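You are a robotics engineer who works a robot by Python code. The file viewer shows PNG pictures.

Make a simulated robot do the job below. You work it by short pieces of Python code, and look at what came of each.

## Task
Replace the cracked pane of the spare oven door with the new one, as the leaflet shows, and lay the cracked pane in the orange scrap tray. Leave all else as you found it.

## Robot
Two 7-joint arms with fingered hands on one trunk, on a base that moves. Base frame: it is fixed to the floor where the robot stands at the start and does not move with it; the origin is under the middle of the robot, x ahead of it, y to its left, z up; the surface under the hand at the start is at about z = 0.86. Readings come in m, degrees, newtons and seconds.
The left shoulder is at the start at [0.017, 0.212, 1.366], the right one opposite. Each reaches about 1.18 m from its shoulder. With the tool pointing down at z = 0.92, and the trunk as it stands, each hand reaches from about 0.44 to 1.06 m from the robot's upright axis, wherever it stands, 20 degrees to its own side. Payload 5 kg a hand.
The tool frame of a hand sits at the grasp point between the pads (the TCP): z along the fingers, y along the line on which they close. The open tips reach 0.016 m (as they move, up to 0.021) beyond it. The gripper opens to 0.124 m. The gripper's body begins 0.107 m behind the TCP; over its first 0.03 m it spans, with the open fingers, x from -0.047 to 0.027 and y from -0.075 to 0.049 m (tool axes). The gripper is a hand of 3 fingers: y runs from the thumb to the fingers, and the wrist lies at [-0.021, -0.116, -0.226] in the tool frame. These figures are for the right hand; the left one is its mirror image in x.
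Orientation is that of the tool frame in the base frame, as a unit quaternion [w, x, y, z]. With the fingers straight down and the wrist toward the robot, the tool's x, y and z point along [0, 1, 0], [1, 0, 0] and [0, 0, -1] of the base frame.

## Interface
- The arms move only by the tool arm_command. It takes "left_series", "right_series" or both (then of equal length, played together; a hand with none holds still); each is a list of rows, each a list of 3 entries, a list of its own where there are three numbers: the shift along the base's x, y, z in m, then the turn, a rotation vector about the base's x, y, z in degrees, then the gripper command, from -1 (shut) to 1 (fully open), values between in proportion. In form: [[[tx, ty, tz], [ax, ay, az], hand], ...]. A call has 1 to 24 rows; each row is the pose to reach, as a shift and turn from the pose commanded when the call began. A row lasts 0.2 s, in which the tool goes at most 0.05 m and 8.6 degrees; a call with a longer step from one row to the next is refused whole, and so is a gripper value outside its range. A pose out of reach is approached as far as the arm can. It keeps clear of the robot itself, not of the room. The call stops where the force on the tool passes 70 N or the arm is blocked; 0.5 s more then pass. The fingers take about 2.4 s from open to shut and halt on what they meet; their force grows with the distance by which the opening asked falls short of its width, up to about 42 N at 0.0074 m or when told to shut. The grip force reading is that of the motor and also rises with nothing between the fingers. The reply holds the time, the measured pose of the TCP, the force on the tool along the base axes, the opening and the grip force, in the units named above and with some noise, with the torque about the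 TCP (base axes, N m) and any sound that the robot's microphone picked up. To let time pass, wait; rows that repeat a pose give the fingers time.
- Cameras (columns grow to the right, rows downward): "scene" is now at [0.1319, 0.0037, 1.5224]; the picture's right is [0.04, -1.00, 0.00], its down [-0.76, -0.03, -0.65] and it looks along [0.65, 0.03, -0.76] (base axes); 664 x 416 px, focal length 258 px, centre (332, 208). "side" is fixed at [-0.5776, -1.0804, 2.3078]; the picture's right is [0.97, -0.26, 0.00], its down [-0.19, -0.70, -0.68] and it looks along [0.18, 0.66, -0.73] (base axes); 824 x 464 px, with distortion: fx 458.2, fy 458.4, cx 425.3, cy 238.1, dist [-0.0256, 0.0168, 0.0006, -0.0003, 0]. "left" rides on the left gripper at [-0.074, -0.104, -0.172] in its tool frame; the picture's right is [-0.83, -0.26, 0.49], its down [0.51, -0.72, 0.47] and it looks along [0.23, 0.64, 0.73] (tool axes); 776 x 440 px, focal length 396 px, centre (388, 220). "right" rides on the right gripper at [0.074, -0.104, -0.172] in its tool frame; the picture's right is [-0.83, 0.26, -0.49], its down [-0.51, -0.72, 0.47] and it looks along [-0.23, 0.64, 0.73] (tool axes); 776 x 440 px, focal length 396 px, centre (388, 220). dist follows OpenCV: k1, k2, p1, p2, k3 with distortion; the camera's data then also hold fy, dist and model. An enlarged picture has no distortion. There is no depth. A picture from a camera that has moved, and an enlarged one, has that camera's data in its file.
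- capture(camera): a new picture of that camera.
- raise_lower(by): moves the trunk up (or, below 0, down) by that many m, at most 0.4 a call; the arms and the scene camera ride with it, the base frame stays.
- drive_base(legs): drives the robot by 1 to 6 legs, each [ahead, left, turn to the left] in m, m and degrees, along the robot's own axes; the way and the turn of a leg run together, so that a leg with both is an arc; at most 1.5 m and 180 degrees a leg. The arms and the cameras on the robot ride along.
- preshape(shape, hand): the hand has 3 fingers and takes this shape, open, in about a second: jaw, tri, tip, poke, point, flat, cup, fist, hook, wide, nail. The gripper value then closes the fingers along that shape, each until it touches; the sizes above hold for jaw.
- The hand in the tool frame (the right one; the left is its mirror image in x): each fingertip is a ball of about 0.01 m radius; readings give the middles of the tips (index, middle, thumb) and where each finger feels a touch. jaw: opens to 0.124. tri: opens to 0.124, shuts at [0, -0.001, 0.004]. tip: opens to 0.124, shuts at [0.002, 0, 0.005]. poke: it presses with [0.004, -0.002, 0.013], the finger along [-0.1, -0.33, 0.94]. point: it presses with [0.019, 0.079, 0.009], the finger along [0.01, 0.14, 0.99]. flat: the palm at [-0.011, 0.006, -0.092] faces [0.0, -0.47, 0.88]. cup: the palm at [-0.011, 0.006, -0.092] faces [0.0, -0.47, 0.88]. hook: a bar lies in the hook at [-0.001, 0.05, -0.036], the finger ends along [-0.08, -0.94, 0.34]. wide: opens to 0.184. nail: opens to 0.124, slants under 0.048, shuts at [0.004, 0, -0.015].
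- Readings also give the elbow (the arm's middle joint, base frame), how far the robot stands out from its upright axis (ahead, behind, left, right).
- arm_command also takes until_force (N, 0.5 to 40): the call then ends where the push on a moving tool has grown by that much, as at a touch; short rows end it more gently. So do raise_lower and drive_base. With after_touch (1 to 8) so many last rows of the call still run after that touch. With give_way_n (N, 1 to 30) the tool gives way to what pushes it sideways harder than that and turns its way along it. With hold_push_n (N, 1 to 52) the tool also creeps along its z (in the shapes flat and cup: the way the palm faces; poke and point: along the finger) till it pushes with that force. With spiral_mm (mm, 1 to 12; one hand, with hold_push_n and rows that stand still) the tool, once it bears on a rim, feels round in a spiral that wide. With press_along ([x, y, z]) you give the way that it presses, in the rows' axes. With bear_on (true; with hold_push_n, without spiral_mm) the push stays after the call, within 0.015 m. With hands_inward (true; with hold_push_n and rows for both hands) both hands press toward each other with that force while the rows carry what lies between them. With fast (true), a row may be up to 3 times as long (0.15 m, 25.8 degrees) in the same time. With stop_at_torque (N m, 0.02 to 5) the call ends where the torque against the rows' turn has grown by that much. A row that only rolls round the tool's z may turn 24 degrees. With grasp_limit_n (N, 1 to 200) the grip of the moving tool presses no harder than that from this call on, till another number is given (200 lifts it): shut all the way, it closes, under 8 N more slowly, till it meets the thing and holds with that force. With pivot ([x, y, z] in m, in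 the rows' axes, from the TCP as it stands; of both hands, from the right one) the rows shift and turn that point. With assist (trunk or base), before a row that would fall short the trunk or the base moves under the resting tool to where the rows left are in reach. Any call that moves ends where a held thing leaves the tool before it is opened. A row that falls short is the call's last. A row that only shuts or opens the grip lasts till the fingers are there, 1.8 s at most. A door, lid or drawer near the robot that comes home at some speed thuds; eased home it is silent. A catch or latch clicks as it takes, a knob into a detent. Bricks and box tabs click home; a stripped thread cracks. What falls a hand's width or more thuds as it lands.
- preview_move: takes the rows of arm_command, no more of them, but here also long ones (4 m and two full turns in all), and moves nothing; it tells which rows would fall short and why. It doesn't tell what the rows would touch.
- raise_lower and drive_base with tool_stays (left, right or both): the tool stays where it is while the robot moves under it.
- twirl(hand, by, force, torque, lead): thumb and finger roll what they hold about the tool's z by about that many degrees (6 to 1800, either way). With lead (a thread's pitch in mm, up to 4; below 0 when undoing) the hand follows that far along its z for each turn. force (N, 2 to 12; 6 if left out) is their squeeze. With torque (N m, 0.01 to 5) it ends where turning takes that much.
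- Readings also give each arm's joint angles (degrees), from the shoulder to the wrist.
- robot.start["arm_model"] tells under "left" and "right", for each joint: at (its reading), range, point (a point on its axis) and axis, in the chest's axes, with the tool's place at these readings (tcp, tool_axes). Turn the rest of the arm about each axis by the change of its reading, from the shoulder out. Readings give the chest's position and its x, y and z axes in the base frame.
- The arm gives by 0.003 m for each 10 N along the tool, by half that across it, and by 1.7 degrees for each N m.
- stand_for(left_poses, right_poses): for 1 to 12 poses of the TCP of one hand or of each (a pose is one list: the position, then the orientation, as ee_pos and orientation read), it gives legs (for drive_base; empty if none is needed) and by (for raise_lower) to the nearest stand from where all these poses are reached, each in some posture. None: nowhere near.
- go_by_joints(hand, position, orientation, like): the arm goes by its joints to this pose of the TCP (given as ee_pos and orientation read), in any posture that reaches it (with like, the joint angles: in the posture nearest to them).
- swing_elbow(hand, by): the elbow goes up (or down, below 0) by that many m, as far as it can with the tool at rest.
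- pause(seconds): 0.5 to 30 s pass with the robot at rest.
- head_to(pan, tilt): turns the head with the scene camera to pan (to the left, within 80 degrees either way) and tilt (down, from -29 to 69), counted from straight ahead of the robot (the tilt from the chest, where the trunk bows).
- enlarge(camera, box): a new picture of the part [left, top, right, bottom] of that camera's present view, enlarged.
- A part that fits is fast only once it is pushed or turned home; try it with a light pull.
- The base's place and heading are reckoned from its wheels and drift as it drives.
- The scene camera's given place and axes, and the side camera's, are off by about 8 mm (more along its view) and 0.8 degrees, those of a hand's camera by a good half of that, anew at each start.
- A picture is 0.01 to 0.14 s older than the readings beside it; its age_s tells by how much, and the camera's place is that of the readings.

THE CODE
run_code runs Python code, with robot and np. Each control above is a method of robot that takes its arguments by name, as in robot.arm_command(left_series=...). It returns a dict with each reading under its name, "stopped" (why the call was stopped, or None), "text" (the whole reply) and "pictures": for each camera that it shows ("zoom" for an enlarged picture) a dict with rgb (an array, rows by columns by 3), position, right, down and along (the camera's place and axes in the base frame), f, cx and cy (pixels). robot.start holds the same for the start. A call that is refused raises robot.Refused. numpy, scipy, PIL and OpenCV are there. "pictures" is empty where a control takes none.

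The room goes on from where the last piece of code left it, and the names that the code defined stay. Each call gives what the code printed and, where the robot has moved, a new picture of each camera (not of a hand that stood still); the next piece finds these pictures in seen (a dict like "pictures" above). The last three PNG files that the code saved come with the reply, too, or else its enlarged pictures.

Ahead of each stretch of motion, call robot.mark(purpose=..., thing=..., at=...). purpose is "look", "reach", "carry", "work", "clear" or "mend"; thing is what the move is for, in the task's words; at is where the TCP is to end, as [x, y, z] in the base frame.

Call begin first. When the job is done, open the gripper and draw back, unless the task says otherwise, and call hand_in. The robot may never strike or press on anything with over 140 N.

Request:
begin()

```text
The code runs in /workdir/runs/start0.
clock: 0.0
left_ee_pos: [0.4085, 0.4409, 1.0256]
left_orientation: [0.0, 0.707, 0.707, 0.0]
left_force: [0.9, 0.1, -0.7]
left_wrist_torque: [-0.01, 0.03, -0.01]
left_grip_width: 0.1236
left_gripper_force: 0.1
left_shape: jaw
left_fingertips: [[-0.0098, 0.0708, 0.0037], [0.0155, 0.0707, 0.0054], [0.0003, -0.0717, 0.0017]]
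left_joint angles: [5.4, 19.1, 36.0, 139.1, 37.8, -105.8, -6.9]
left_elbow: [0.0082, 0.3853, 0.9168]
right_ee_pos: [0.7757, -0.0097, 1.0545]
right_orientation: [0.0, 0.707, 0.707, 0.0]
right_force: [-0.1, 0.8, 0.3]
right_wrist_torque: [0.01, 0.01, -0.01]
right_grip_width: 0.1236
right_gripper_force: 0.0
right_shape: jaw
right_fingertips: [[0.0097, 0.071, 0.0041], [-0.0157, 0.071, 0.0043], [-0.0001, -0.0723, 0.0027]]
right_joint angles: [56.8, 12.6, -37.5, 95.2, 15.8, -95.1, 37.9]
right_elbow: [0.3759, -0.2958, 1.061]
trunk travel left (down, up): [-0.549, 0.014]
robot x, y, heading: [-0.001, 0.0033, 0.2]
stands out: [0.871, 0.26, 0.528, 0.381]
chest position: [-0.0035, 0.0006, 1.37]
chest axes: [[0.984, 0.0, -0.1782], [0.0, 1.0, 0.0], [0.1782, 0.0, 0.984]]
head pan, tilt: [2.5, 49.5]
at 0 s; pictures: scene, right, left, side
```

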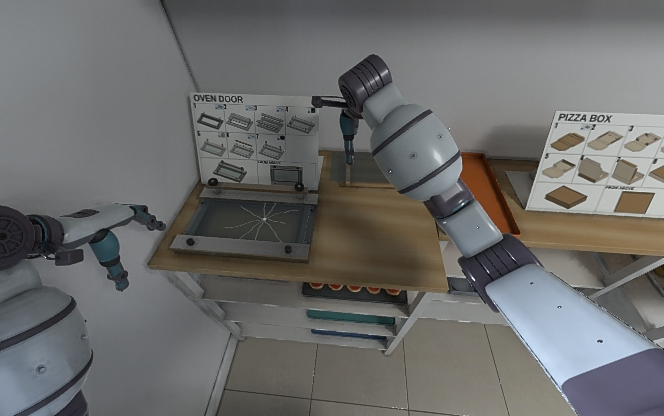

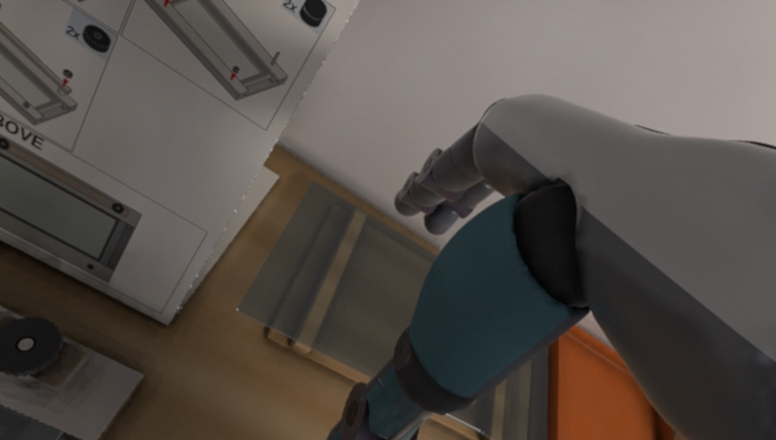

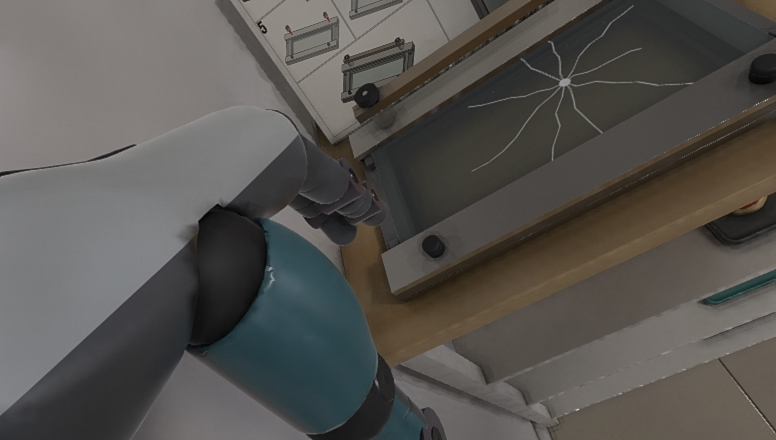

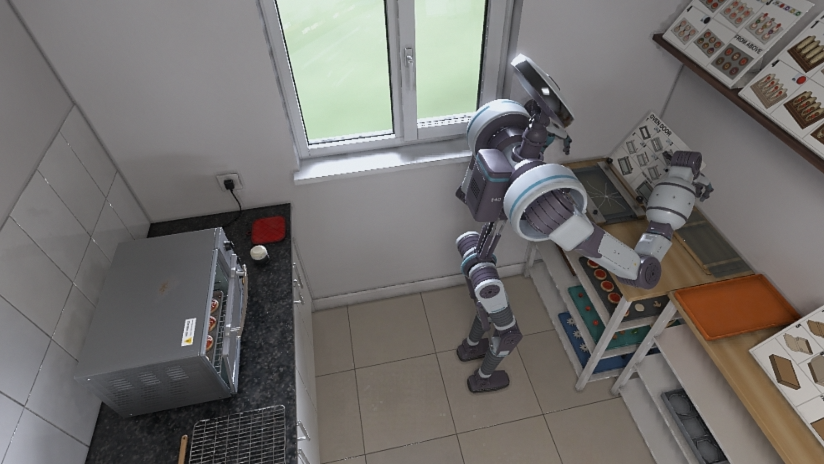

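```python
from PIL import Image
import cv2
def save(p,name):
    Image.fromarray(np.asarray(p['rgb']).astype(np.uint8)).save(name)
def zoom(cam,box,name):
    r=robot.enlarge(camera=cam,box=box)
    p=r['pictures']['zoom']; save(p,name); return p
z1=zoom('scene',[185,85,330,195],'z1.png')
z2=zoom('scene',[160,170,330,275],'z2.png')
print({k:v for k,v in z1.items() if k!='rgb'}, z1['rgb'].shape)
print(robot.start.keys())
print(robot.start['text'])
print(robot.start['arm_model'])
```

```text
{'position': array([0.1319, 0.0037, 1.5224]), 'right': array([ 0.0441, -0.999 ,  0.    ]), 'down': array([-0.76  , -0.0336, -0.6491]), 'along': array([ 0.6484,  0.0286, -0.7607]), 'f': 976.4, 'cx': 613.7, 'cy': 465.2, 'age_s': 0.031} (416, 664, 3)
dict_keys(['stopped', 'text', 'clock', 'left_ee_pos', 'left_orientation', 'left_force', 'left_wrist_torque', 'left_grip_width', 'left_gripper_force', 'left_shape', 'left_fingertips', 'left_joint angles', 'left_elbow', 'right_ee_pos', 'right_orientation', 'right_force', 'right_wrist_torque', 'right_grip_width', 'right_gripper_force', 'right_shape', 'right_fingertips', 'right_joint angles', 'right_elbow', 'trunk travel left (down, up)', 'robot x, y, heading', 'stands out', 'chest position', 'chest axes', 'head pan, tilt', 'pictures', 'arm_model'])
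clock: 0.0
left_ee_pos: [0.4085, 0.4409, 1.0256]
left_orientation: [0.0, 0.707, 0.707, 0.0]
left_force: [0.9, 0.1, -0.7]
left_wrist_torque: [-0.01, 0.03, -0.01]
left_grip_width: 0.1236
left_gripper_force: 0.1
left_shape: jaw
left_fingertips: [[-0.0098, 0.0708, 0.0037], [0.0155, 0.0707, 0.0054], [0.0003, -0.0717, 0.0017]]
left_joint angles: [5.4, 19.1, 36.0, 139.1, 37.8, -105.8, -6.9]
left_elbow: [0.0082, 0.3853, 0.9168]
right_ee_pos: [0.7757, -0.0097, 1.0545]
right_orientation: [0.0, 0.707, 0.707, 0.0]
right_force: [-0.1, 0.8, 0.3]
right_wrist_torque: [0.01, 0.01, -0.01]
right_grip_width: 0.1236
right_gripper_force: 0.0
right_shape: jaw
right_fingertips: [[0.0097, 0.071, 0.0041], [-0.0157, 0.071, 0.0043], [-0.0001, -0.0723, 0.0027]]
right_joint angles: [56.8, 12.6, -37.5, 95.2, 15.8, -95.1, 37.9]
right_elbow: [0.3759, -0.2958, 1.061]
trunk travel left (down, up): [-0.549, 0.014]
robot x, y, heading: [-0.001, 0.0033, 0.2]
stands out: [0.871, 0.26, 0.528, 0.381]
chest position: [-0.0035, 0.0006, 1.37]
chest axes: [[0.984, 0.0, -0.1782], [0.0, 1.0, 0.0], [0.1782, 0.0, 0.984]]
head pan, tilt: [2.5, 49.5]
{'left': {'at': [5.39, 19.09, 36.0, 139.1, 37.79, -105.8, -6.94], 'range': [[-66.0, 170.0], [-23.0, 147.0], [-147.0, 147.0], [2.0, 144.0], [-164.0, 164.0], [-115.0, 115.0], [-172.0, 172.0]], 'point': [[0.02, 0.128, 0.0], [0.02, 0.2117, 0.0], [0.0327, 0.2587, -0.135], [0.0907, 0.3881, -0.4405], [0.1775, 0.4274, -0.3301], [0.3122, 0.4624, -0.064], [0.3526, 0.4623, -0.1014]], 'axis': [[0.0, -1.0, 0.0], [0.9956, 0.0, 0.0939], [-0.0887, -0.327, 0.9408], [0.6101, -0.7645, -0.2082], [-0.4485, -0.1165, -0.8861], [0.0818, -0.9927, 0.0891], [-0.7343, 0.0004, 0.6788]], 'slides': [False, False, False, False, False, False, False], 'tcp': [0.4663, 0.4409, -0.2653], 'tool_axes': [[0.0002,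 1.0, -0.0004], [0.984, -0.0001, 0.1779], [0.1779, -0.0004, -0.984]]}, 'right': {'at': [56.78, 12.56, -37.53, 95.25, 15.78, -95.07, 37.9], 'range': [[-66.0, 170.0], [-23.0, 147.0], [-147.0, 147.0], [2.0, 144.0], [-164.0, 164.0], [-115.0, 115.0], [-172.0, 172.0]], 'point': [[0.02, -0.1279, 0.0], [0.02, -0.2117, 0.0], [0.1372, -0.2429, -0.0768], [0.4302, -0.2944, -0.2346], [0.5274, -0.2138, -0.1618], [0.668, -0.03, 0.0296], [0.7084, -0.03, -0.0077]], 'axis': [[0.0, -1.0, 0.0], [-0.5479, 0.0, -0.8365], [0.8165, -0.2175, -0.5348], [0.1894, -0.7741, 0.6041], [0.4684, 0.6119, 0.6373], [0.417, -0.789, 0.4512], [0.7344, 0.0, -0.6787]], 'slides': [False, False, False, False, False, False, False], 'tcp': [0.8221, -0.0087, -0.1717], 'tool_axes': [[0.0, 1.0, 0.0], [0.984, 0.0, 0.1781], [0.1781, 0.0, -0.984]]}}
at 0 s; pictures: z1.png, z2.png
```

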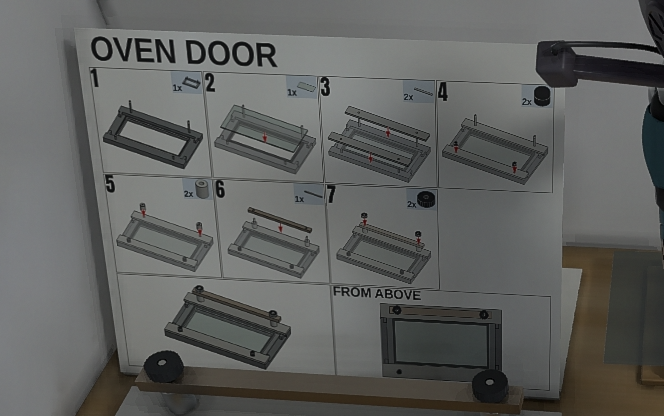

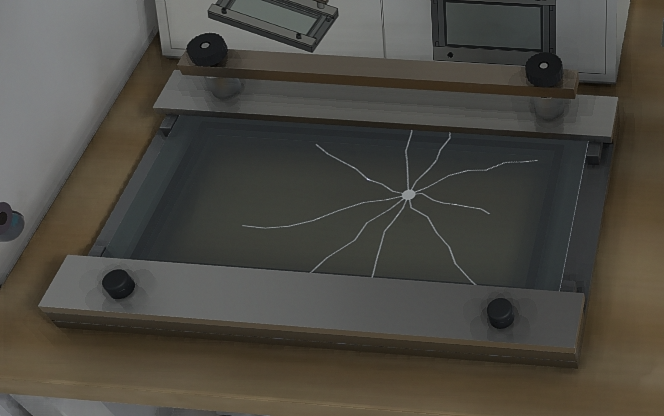

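```python
def up(p,name,k=2,gain=1.5):
    a=np.asarray(p['rgb']).astype(np.float32)*gain
    a=np.clip(a,0,255).astype(np.uint8)
    Image.fromarray(cv2.resize(a,None,fx=k,fy=k,interpolation=cv2.INTER_CUBIC)).save(name)
def Z(cam,box,name,k=1.5,gain=1.5):
    p=robot.enlarge(camera=cam,box=box)['pictures']['zoom']; up(p,name,k,gain); return p
a=Z('scene',[192,100,262,144],'a.png',2)
b=Z('scene',[252,100,322,144],'b.png',2)
c=Z('scene',[194,130,294,192],'c.png',2)
```

```text
at 0 s; pictures: a.png, b.png, c.png
```

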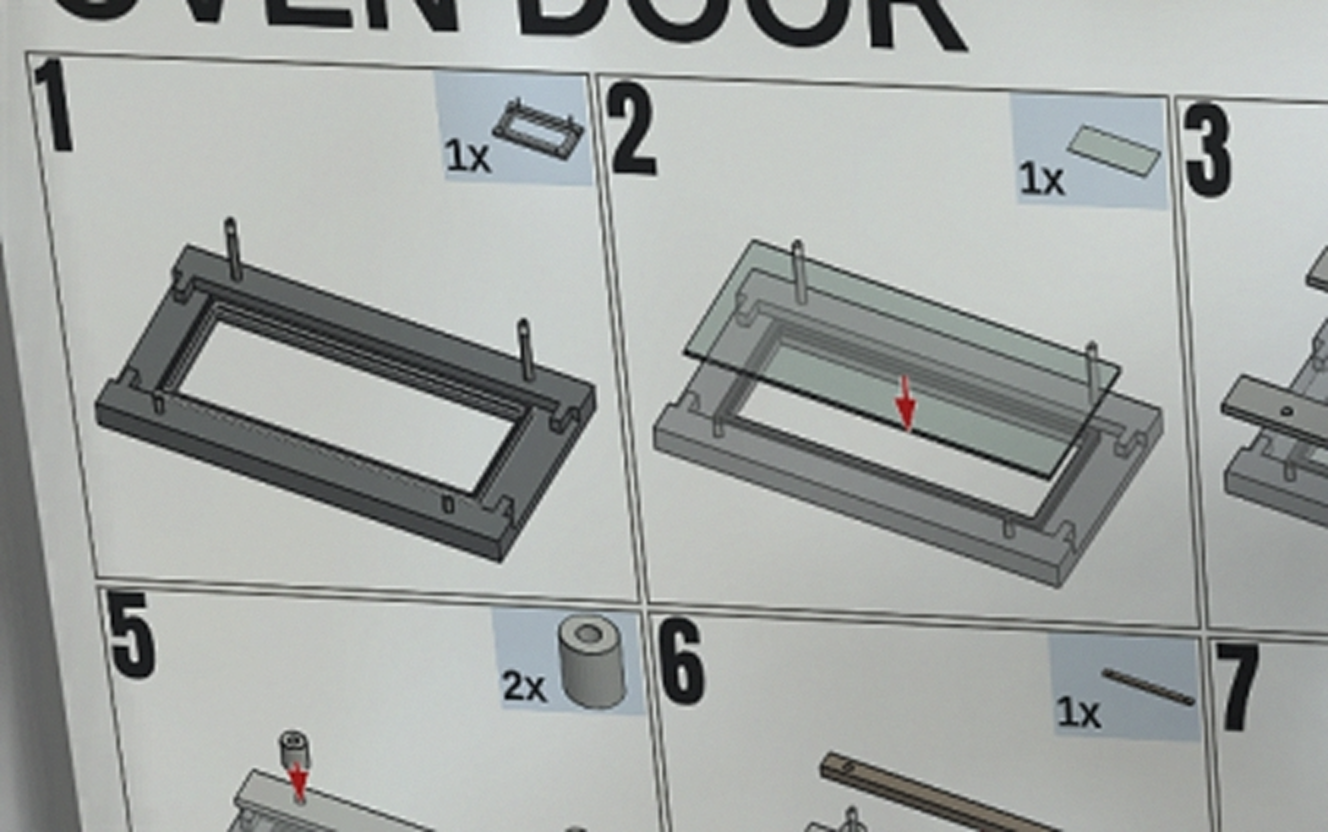

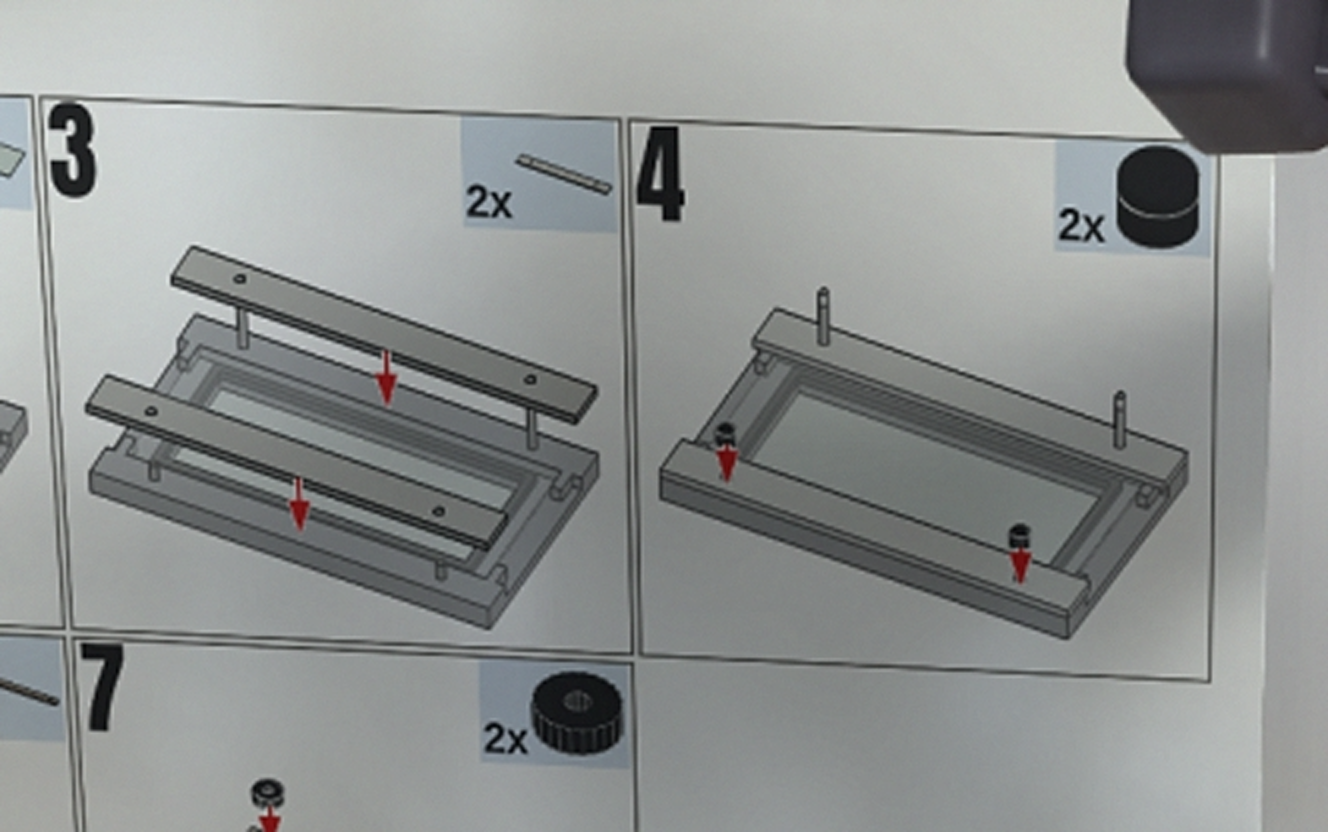

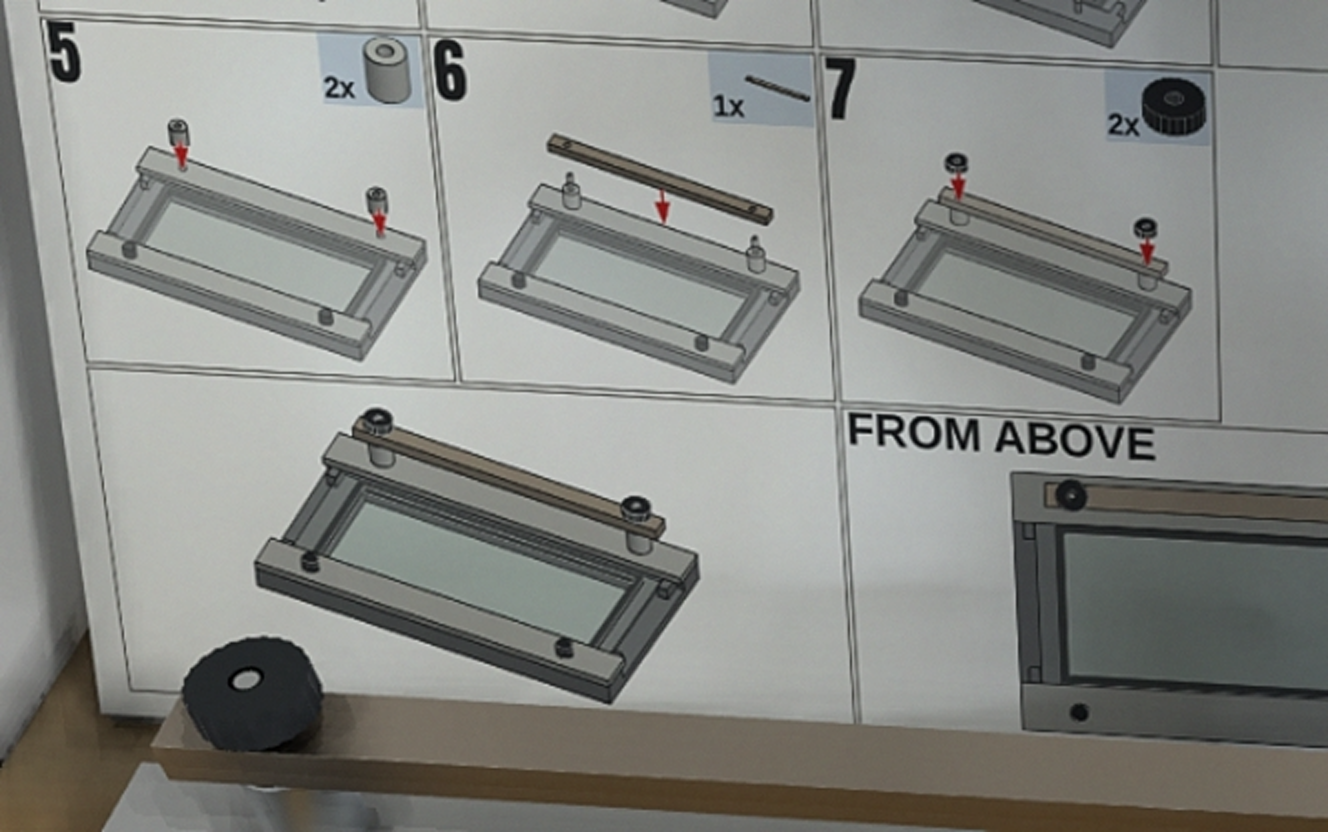

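```python
a=Z('scene',[165,172,255,262],'a.png',2)
b=Z('scene',[250,172,340,268],'b.png',2)
c=Z('side',[560,140,790,340],'c.png',1.6)
```

```text
at 0 s; pictures: a.png, b.png, c.png
```

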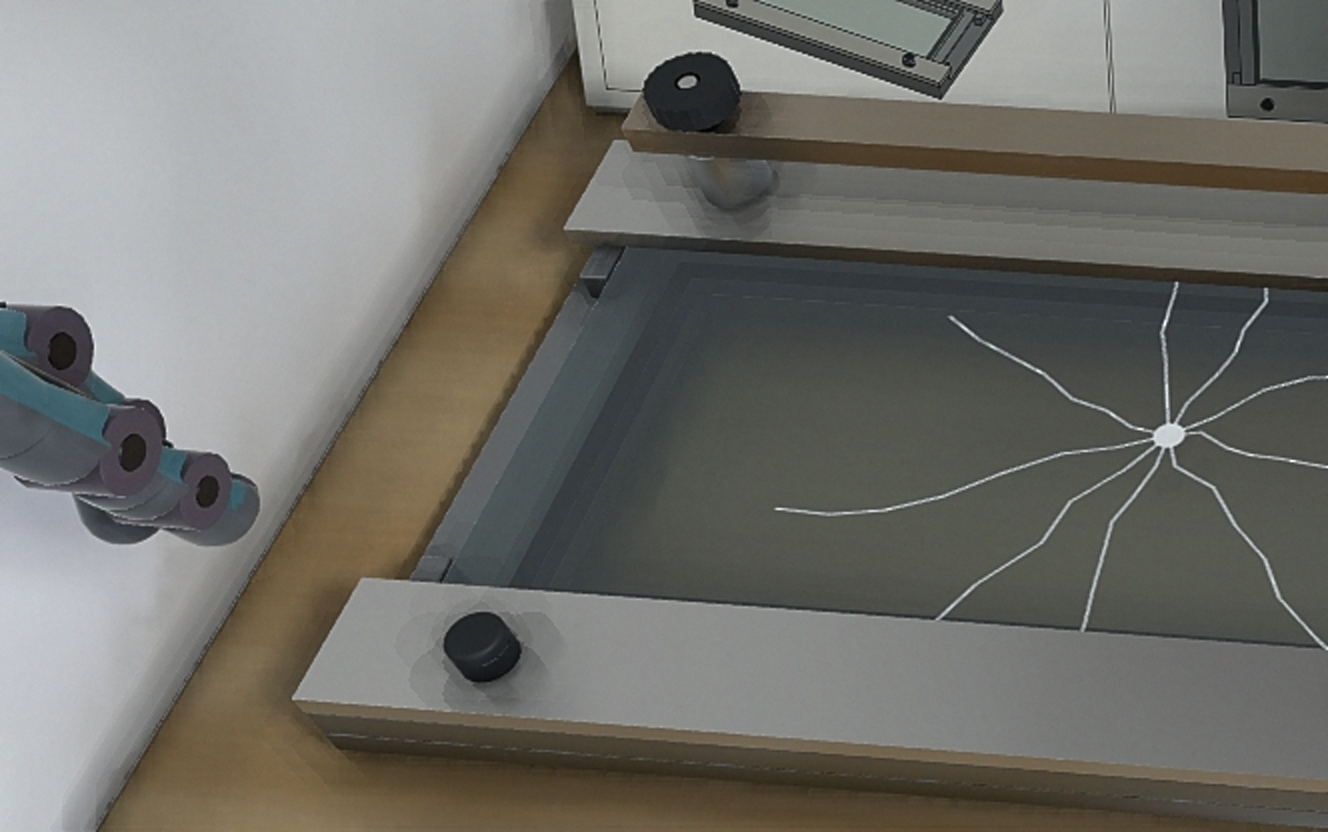

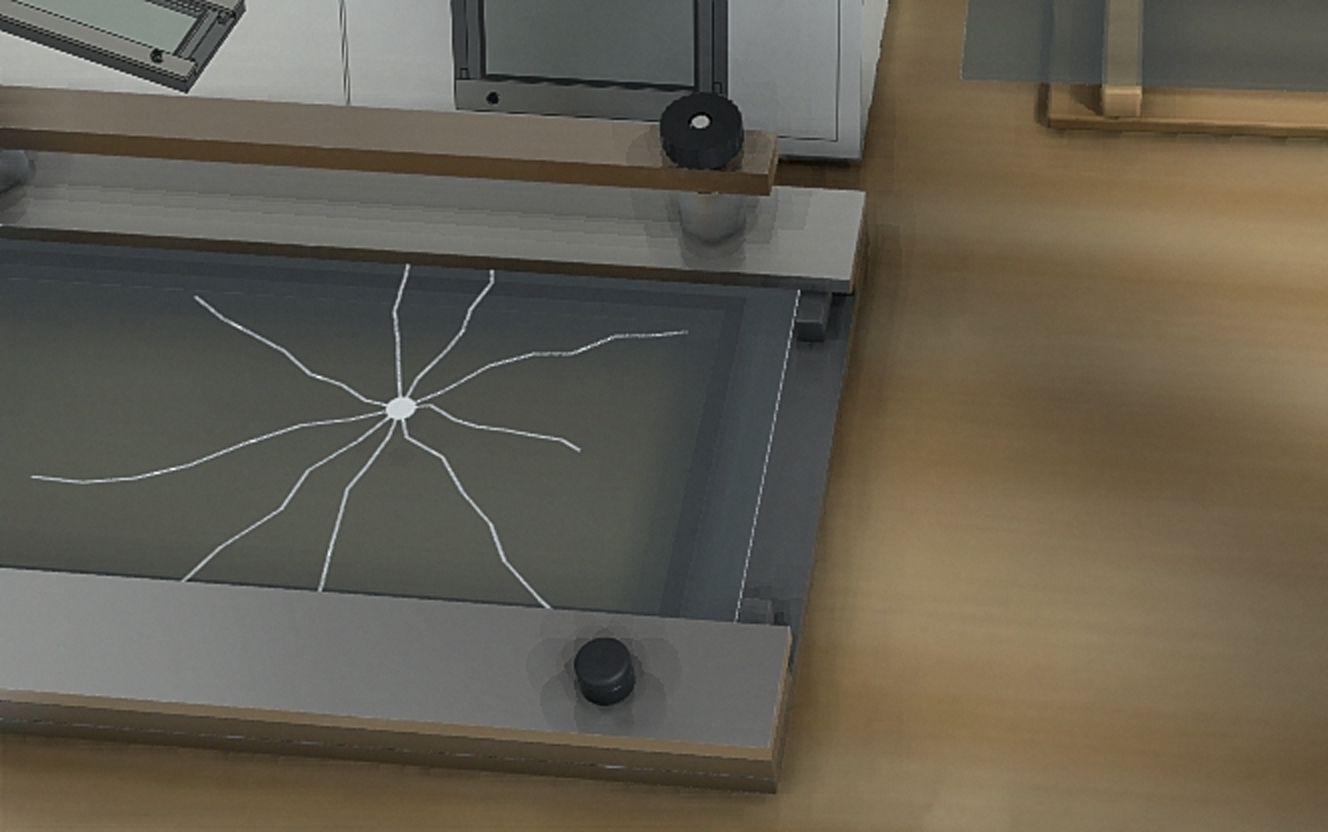

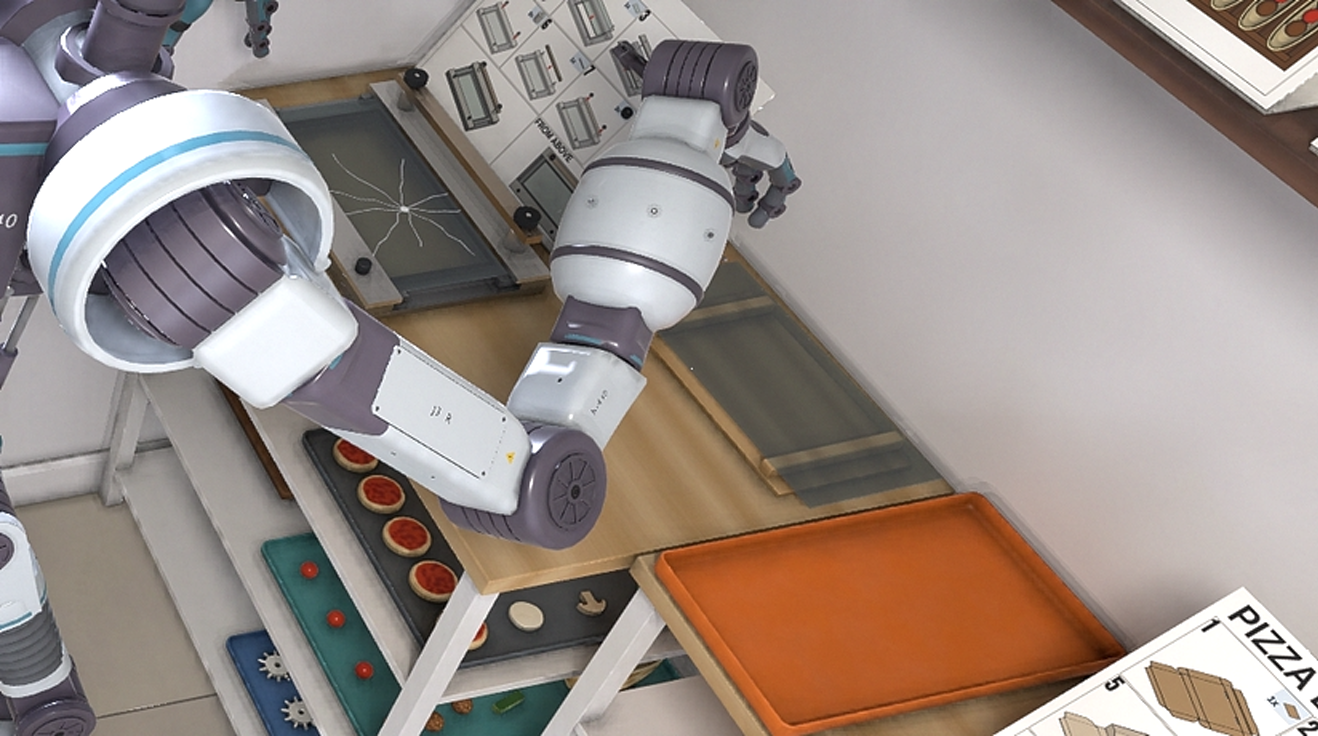

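```python
a=Z('left',[335,60,515,310],'a.png',2)
b=Z('right',[0,280,200,440],'b.png',1.5)
c=Z('right',[200,140,600,440],'c.png',1.6)
```

```text
at 0 s; pictures: a.png, b.png, c.png
```

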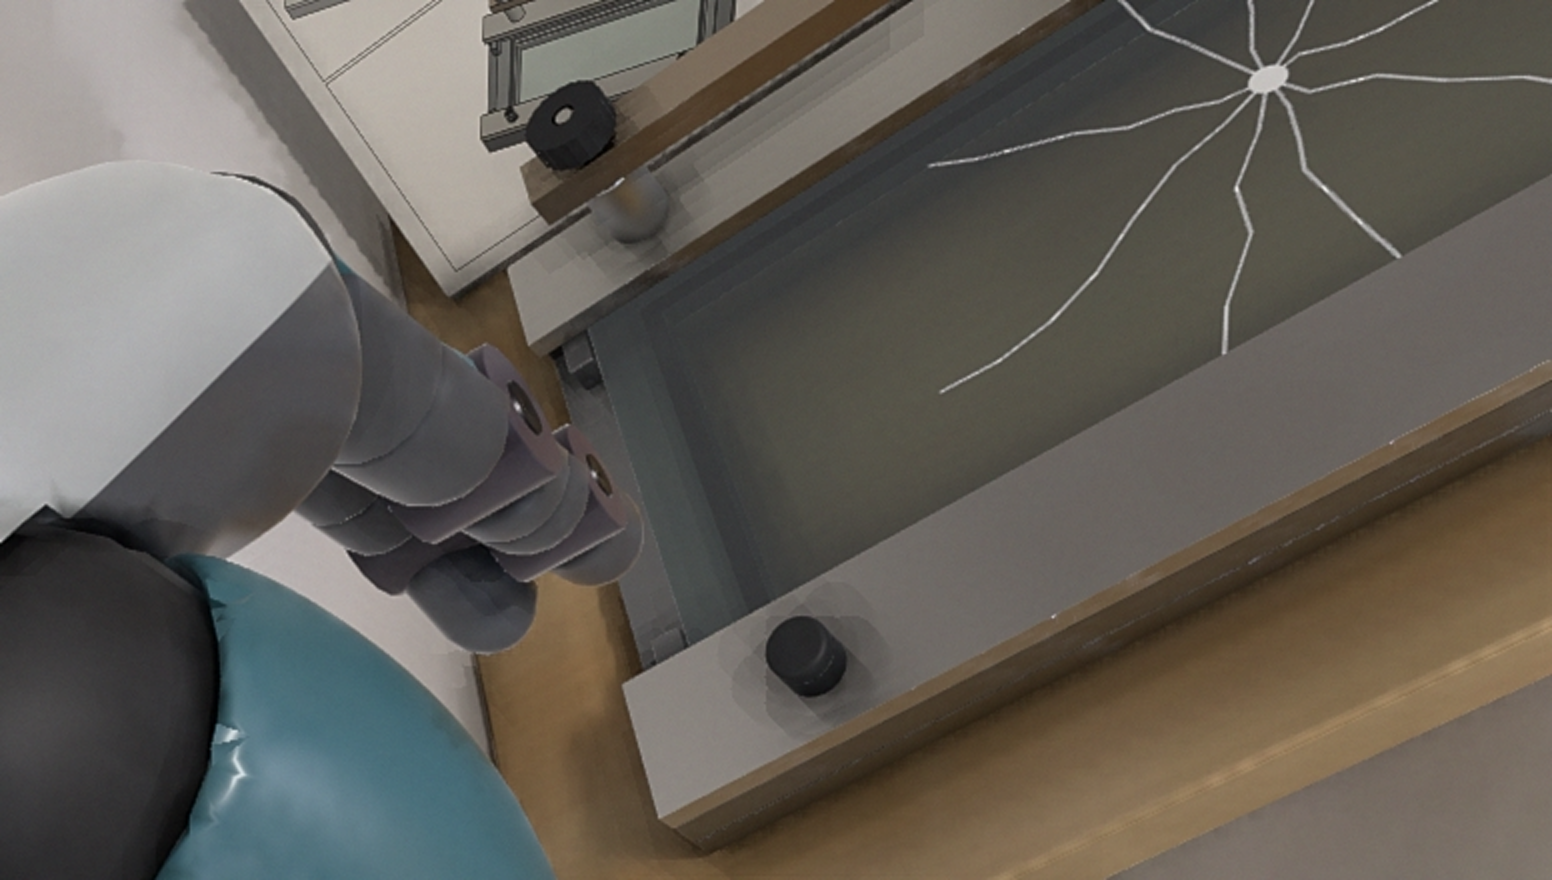

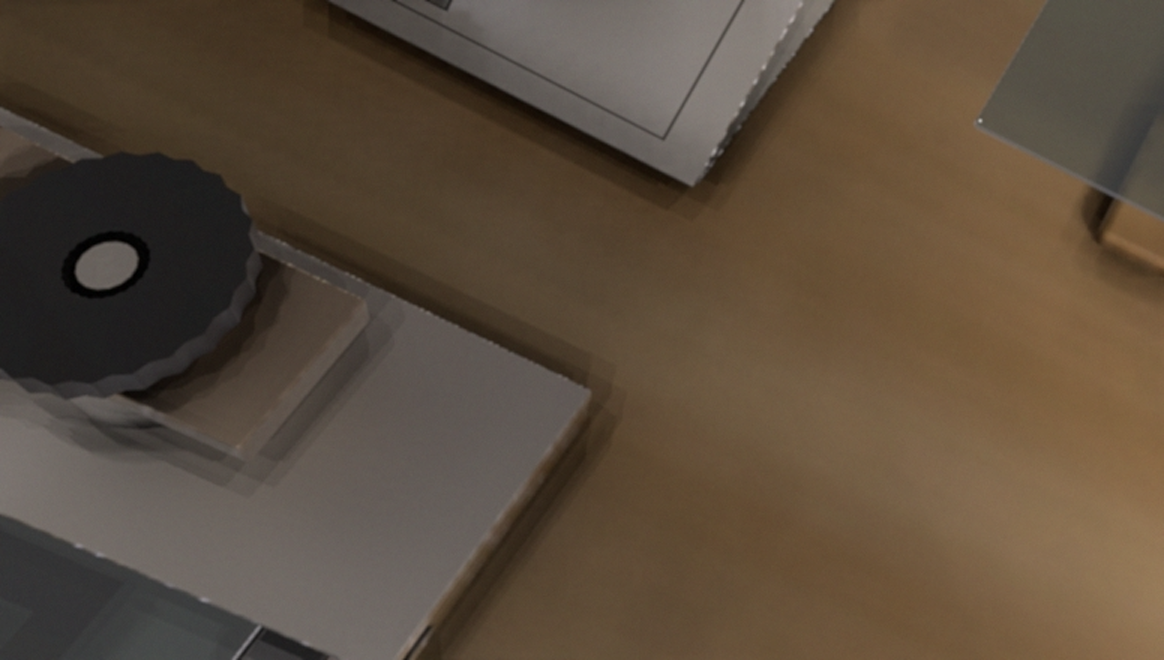

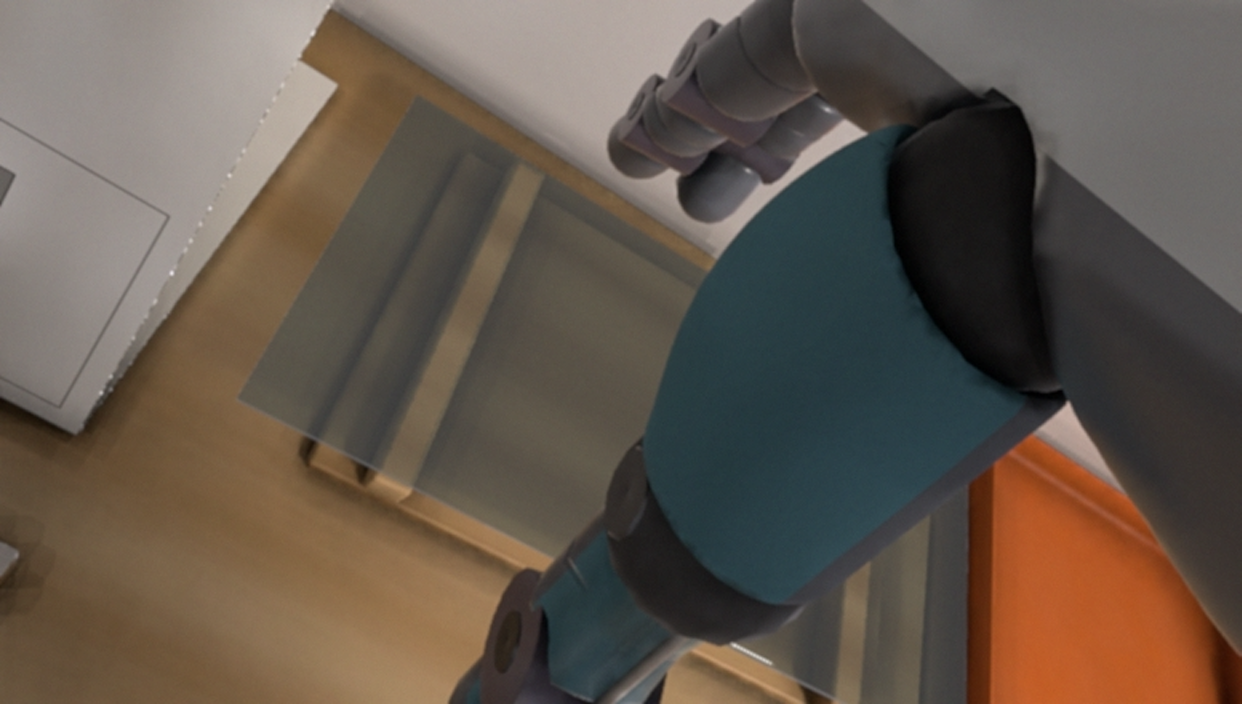

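```python
from scipy.spatial.transform import Rotation as Rot
def ray(p,u,v):
    if 'dist' in p and p.get('dist') is not None:
        K=np.array([[p['f'],0,p['cx']],[0,p.get('fy',p['f']),p['cy']],[0,0,1.]])
        x,y=cv2.undistortPoints(np.array([[[u,v]]],float),K,np.array(p['dist'],float))[0,0]
    else:
        x=(u-p['cx'])/p['f']; y=(v-p['cy'])/p['f']
    d=np.array(p['along'])+x*np.array(p['right'])+y*np.array(p['down'])
    return np.array(p['position'],float),d/np.linalg.norm(d)
def onz(p,u,v,z):
    o,d=ray(p,u,v); return o+d*(z-o[2])/d[2]
def tri(*obs):
    A=np.zeros((3,3));b=np.zeros(3);R=[]
    for p,u,v in obs:
        o,d=ray(p,u,v);M=np.eye(3)-np.outer(d,d);A+=M;b+=M@o;R.append((M,o))
    x=np.linalg.solve(A,b)
    return x.round(4),[round(float(np.linalg.norm(M@(x-o))),4) for M,o in R]
def proj(p,X):
    q=np.asarray(X,float)-np.array(p['position'])
    z=q@np.array(p['along']); return np.array([p['cx']+p['f']*(q@np.array(p['right']))/z,p['cy']+p['f']*(q@np.array(p['down']))/z])
np.set_printoptions(precision=4,suppress=True,linewidth=160)
L1,R1,R2=a,b,c
S1=robot.enlarge(camera='scene',box=[165,172,255,262])['pictures']['zoom']
S2=robot.enlarge(camera='scene',box=[250,172,340,268])['pictures']['zoom']
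D1=robot.enlarge(camera='side',box=[560,140,790,340])['pictures']['zoom']
for n,p in dict(L1=L1,R1=R1,R2=R2,S1=S1,S2=S2,D1=D1).items(): print(n,{k:v for k,v in p.items() if k!='rgb'})
def q(p,u,v,k): return (p,(u+.5)/k-.5,(v+.5)/k-.5)
print('nutL',tri(q(S1,687,81,2),q(L1,564,116,2),q(D1,416,75,1.6)))
print('nutR',tri(q(S2,700,121,2),q(R1,107,265,1.5),q(D1,527,217,1.6)))
print('capL',tri(q(S1,477,638,2),q(L1,797,647,2)))
print('capR',tri(q(S2,603,662,2),q(D1,363,263,1.6)))
print('front strip near-left',tri(q(S1,293,699,2),q(L1,659,817,2)))
print('front strip far-left',tri(q(S1,360,578,2),q(L1,623,685,2)))
print('back strip near-left',tri(q(S1,565,229,2),q(L1,530,345,2)))
print('back strip far-left',tri(q(S1,615,141,2),q(L1,507,266,2)))
print('back strip far-right',tri(q(S2,865,191,2),q(R1,590,390,1.5)))
print('crack',tri(q(S1,1168,435,2),q(L1,1268,78,2),q(D1,404,209,1.6)))
print('newpane near-left',tri(q(S2,961,78,2),q(R2,238,398,1.6)))
print('leaflet corner',tri(q(S2,860,159,2),q(R1,692,185,1.5)))
print('handle R near',tri(q(S2,772,178,2),q(R1,237,447,1.5)))
print('handle R far',tri(q(S2,777,135,2),q(R1,366,300,1.5)))
```

```text
L1 {'position': array([0.3044, 0.3661, 1.1972]), 'right': array([-0.2612, -0.8308, -0.4916]), 'down': array([-0.7229,  0.5058, -0.4707]), 'along': array([ 0.6397,  0.2323, -0.7327]), 'f': 697.5, 'cx': 322.9, 'cy': 281.6, 'age_s': 0.038}
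R1 {'position': array([0.6706, 0.0644, 1.2255]), 'right': array([ 0.262 , -0.8297,  0.493 ]), 'down': array([-0.7214, -0.5076, -0.471 ]), 'along': array([ 0.641 , -0.2322, -0.7316]), 'f': 1089.8, 'cx': 1067.0, 'cy': -165.0, 'age_s': 0.035}
R2 {'position': array([0.6706, 0.0644, 1.2255]), 'right': array([ 0.262 , -0.8297,  0.493 ]), 'down': array([-0.7214, -0.5076, -0.471 ]), 'along': array([ 0.641 , -0.2322, -0.7316]), 'f': 581.2, 'cx': 370.4, 'cy': 117.3, 'age_s': 0.035}
S1 {'position': array([0.1319, 0.0037, 1.5224]), 'right': array([ 0.0441, -0.999 ,  0.    ]), 'down': array([-0.76  , -0.0336, -0.6491]), 'along': array([ 0.6484,  0.0286, -0.7607]), 'f': 1193.4, 'cx': 895.9, 'cy': 166.4, 'age_s': 0.031}
S2 {'position': array([0.1319, 0.0037, 1.5224]), 'right': array([ 0.0441, -0.999 ,  0.    ]), 'down': array([-0.76  , -0.0336, -0.6491]), 'along': array([ 0.6484,  0.0286, -0.7607]), 'f': 1118.8, 'cx': 492.3, 'cy': 156.0, 'age_s': 0.031}
D1 {'position': array([-0.5776, -1.0804,  2.3078]), 'right': array([ 0.9666, -0.2562,  0.    ]), 'down': array([-0.1869, -0.705 , -0.6841]), 'along': array([ 0.1753,  0.6613, -0.7294]), 'f': 1043.4, 'cx': -161.6, 'cy': 225.9, 'age_s': 0.069}
nutL (array([0.7442, 0.4279, 0.9334]), [0.0066, 0.0093, 0.0155])
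nutR (array([0.7097, 0.1325, 0.9582]), [0.0081, 0.0067, 0.0118])
capL (array([0.5221, 0.4319, 0.8914]), [0.0035, 0.0035])
capR (array([0.5047, 0.1364, 0.9263]), [0.0104, 0.0104])
front strip near-left (array([0.5059, 0.4904, 0.8769]), [0.0038, 0.0038])
front strip far-left (array([0.553 , 0.4896, 0.8756]), [0.0036, 0.0036])
back strip near-left (array([0.7144, 0.4843, 0.8724]), [0.002, 0.002])
back strip far-left (array([0.7593, 0.4815, 0.8749]), [0.0011, 0.0011])
back strip far-right (array([0.7241, 0.0814, 0.8973]), [0.0053, 0.0053])
crack (array([0.6274, 0.2388, 0.8857]), [0.0058, 0.0118, 0.0176])
newpane near-left (array([0.7953, 0.0487, 0.8896]), [0.0059, 0.0059])
leaflet corner (array([0.7661, 0.0883, 0.8718]), [0.0058, 0.0058])
handle R near (array([0.6957, 0.1119, 0.9337]), [0.0055, 0.0055])
handle R far (array([0.717 , 0.1114, 0.9343]), [0.0047, 0.0047])
at 0 s; pictures: 013_zoom.png, 014_zoom.png, 015_zoom.png
```

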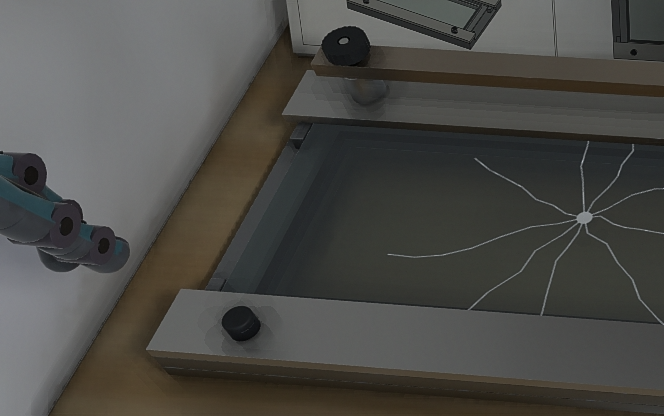

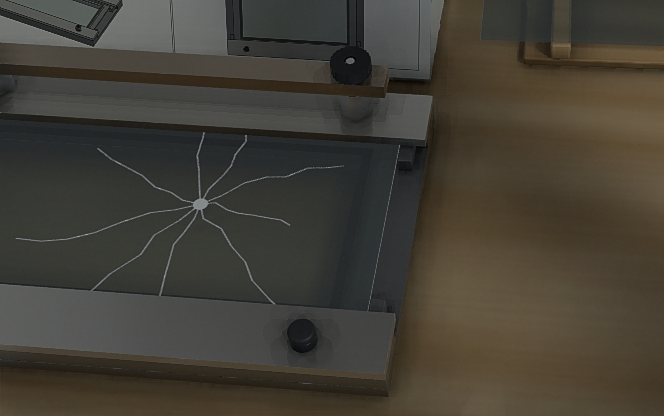

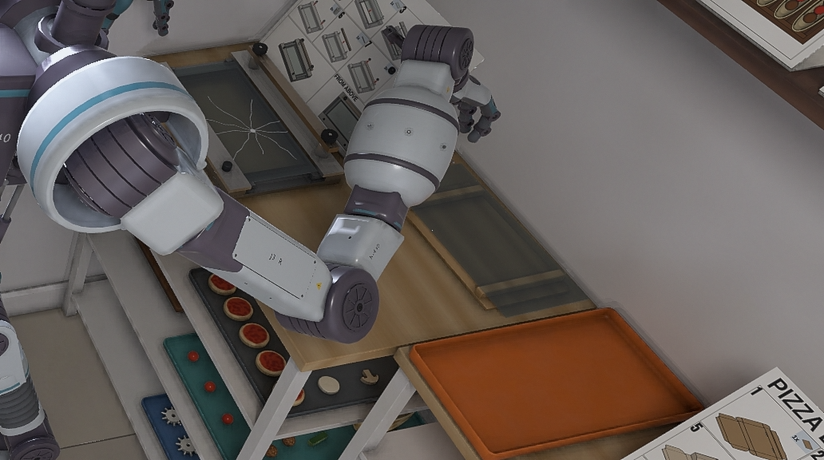

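```python
a=Z('side',[610,170,680,210],'a.png',1.5)
a=Z('side',[605,190,665,235],'a.png',1.6)
b=Z('side',[665,215,765,290],'b.png',1.6)
c=Z('scene',[290,185,335,255],'c.png',2,2)
```

```text
at 0 s; pictures: a.png, b.png, c.png
```

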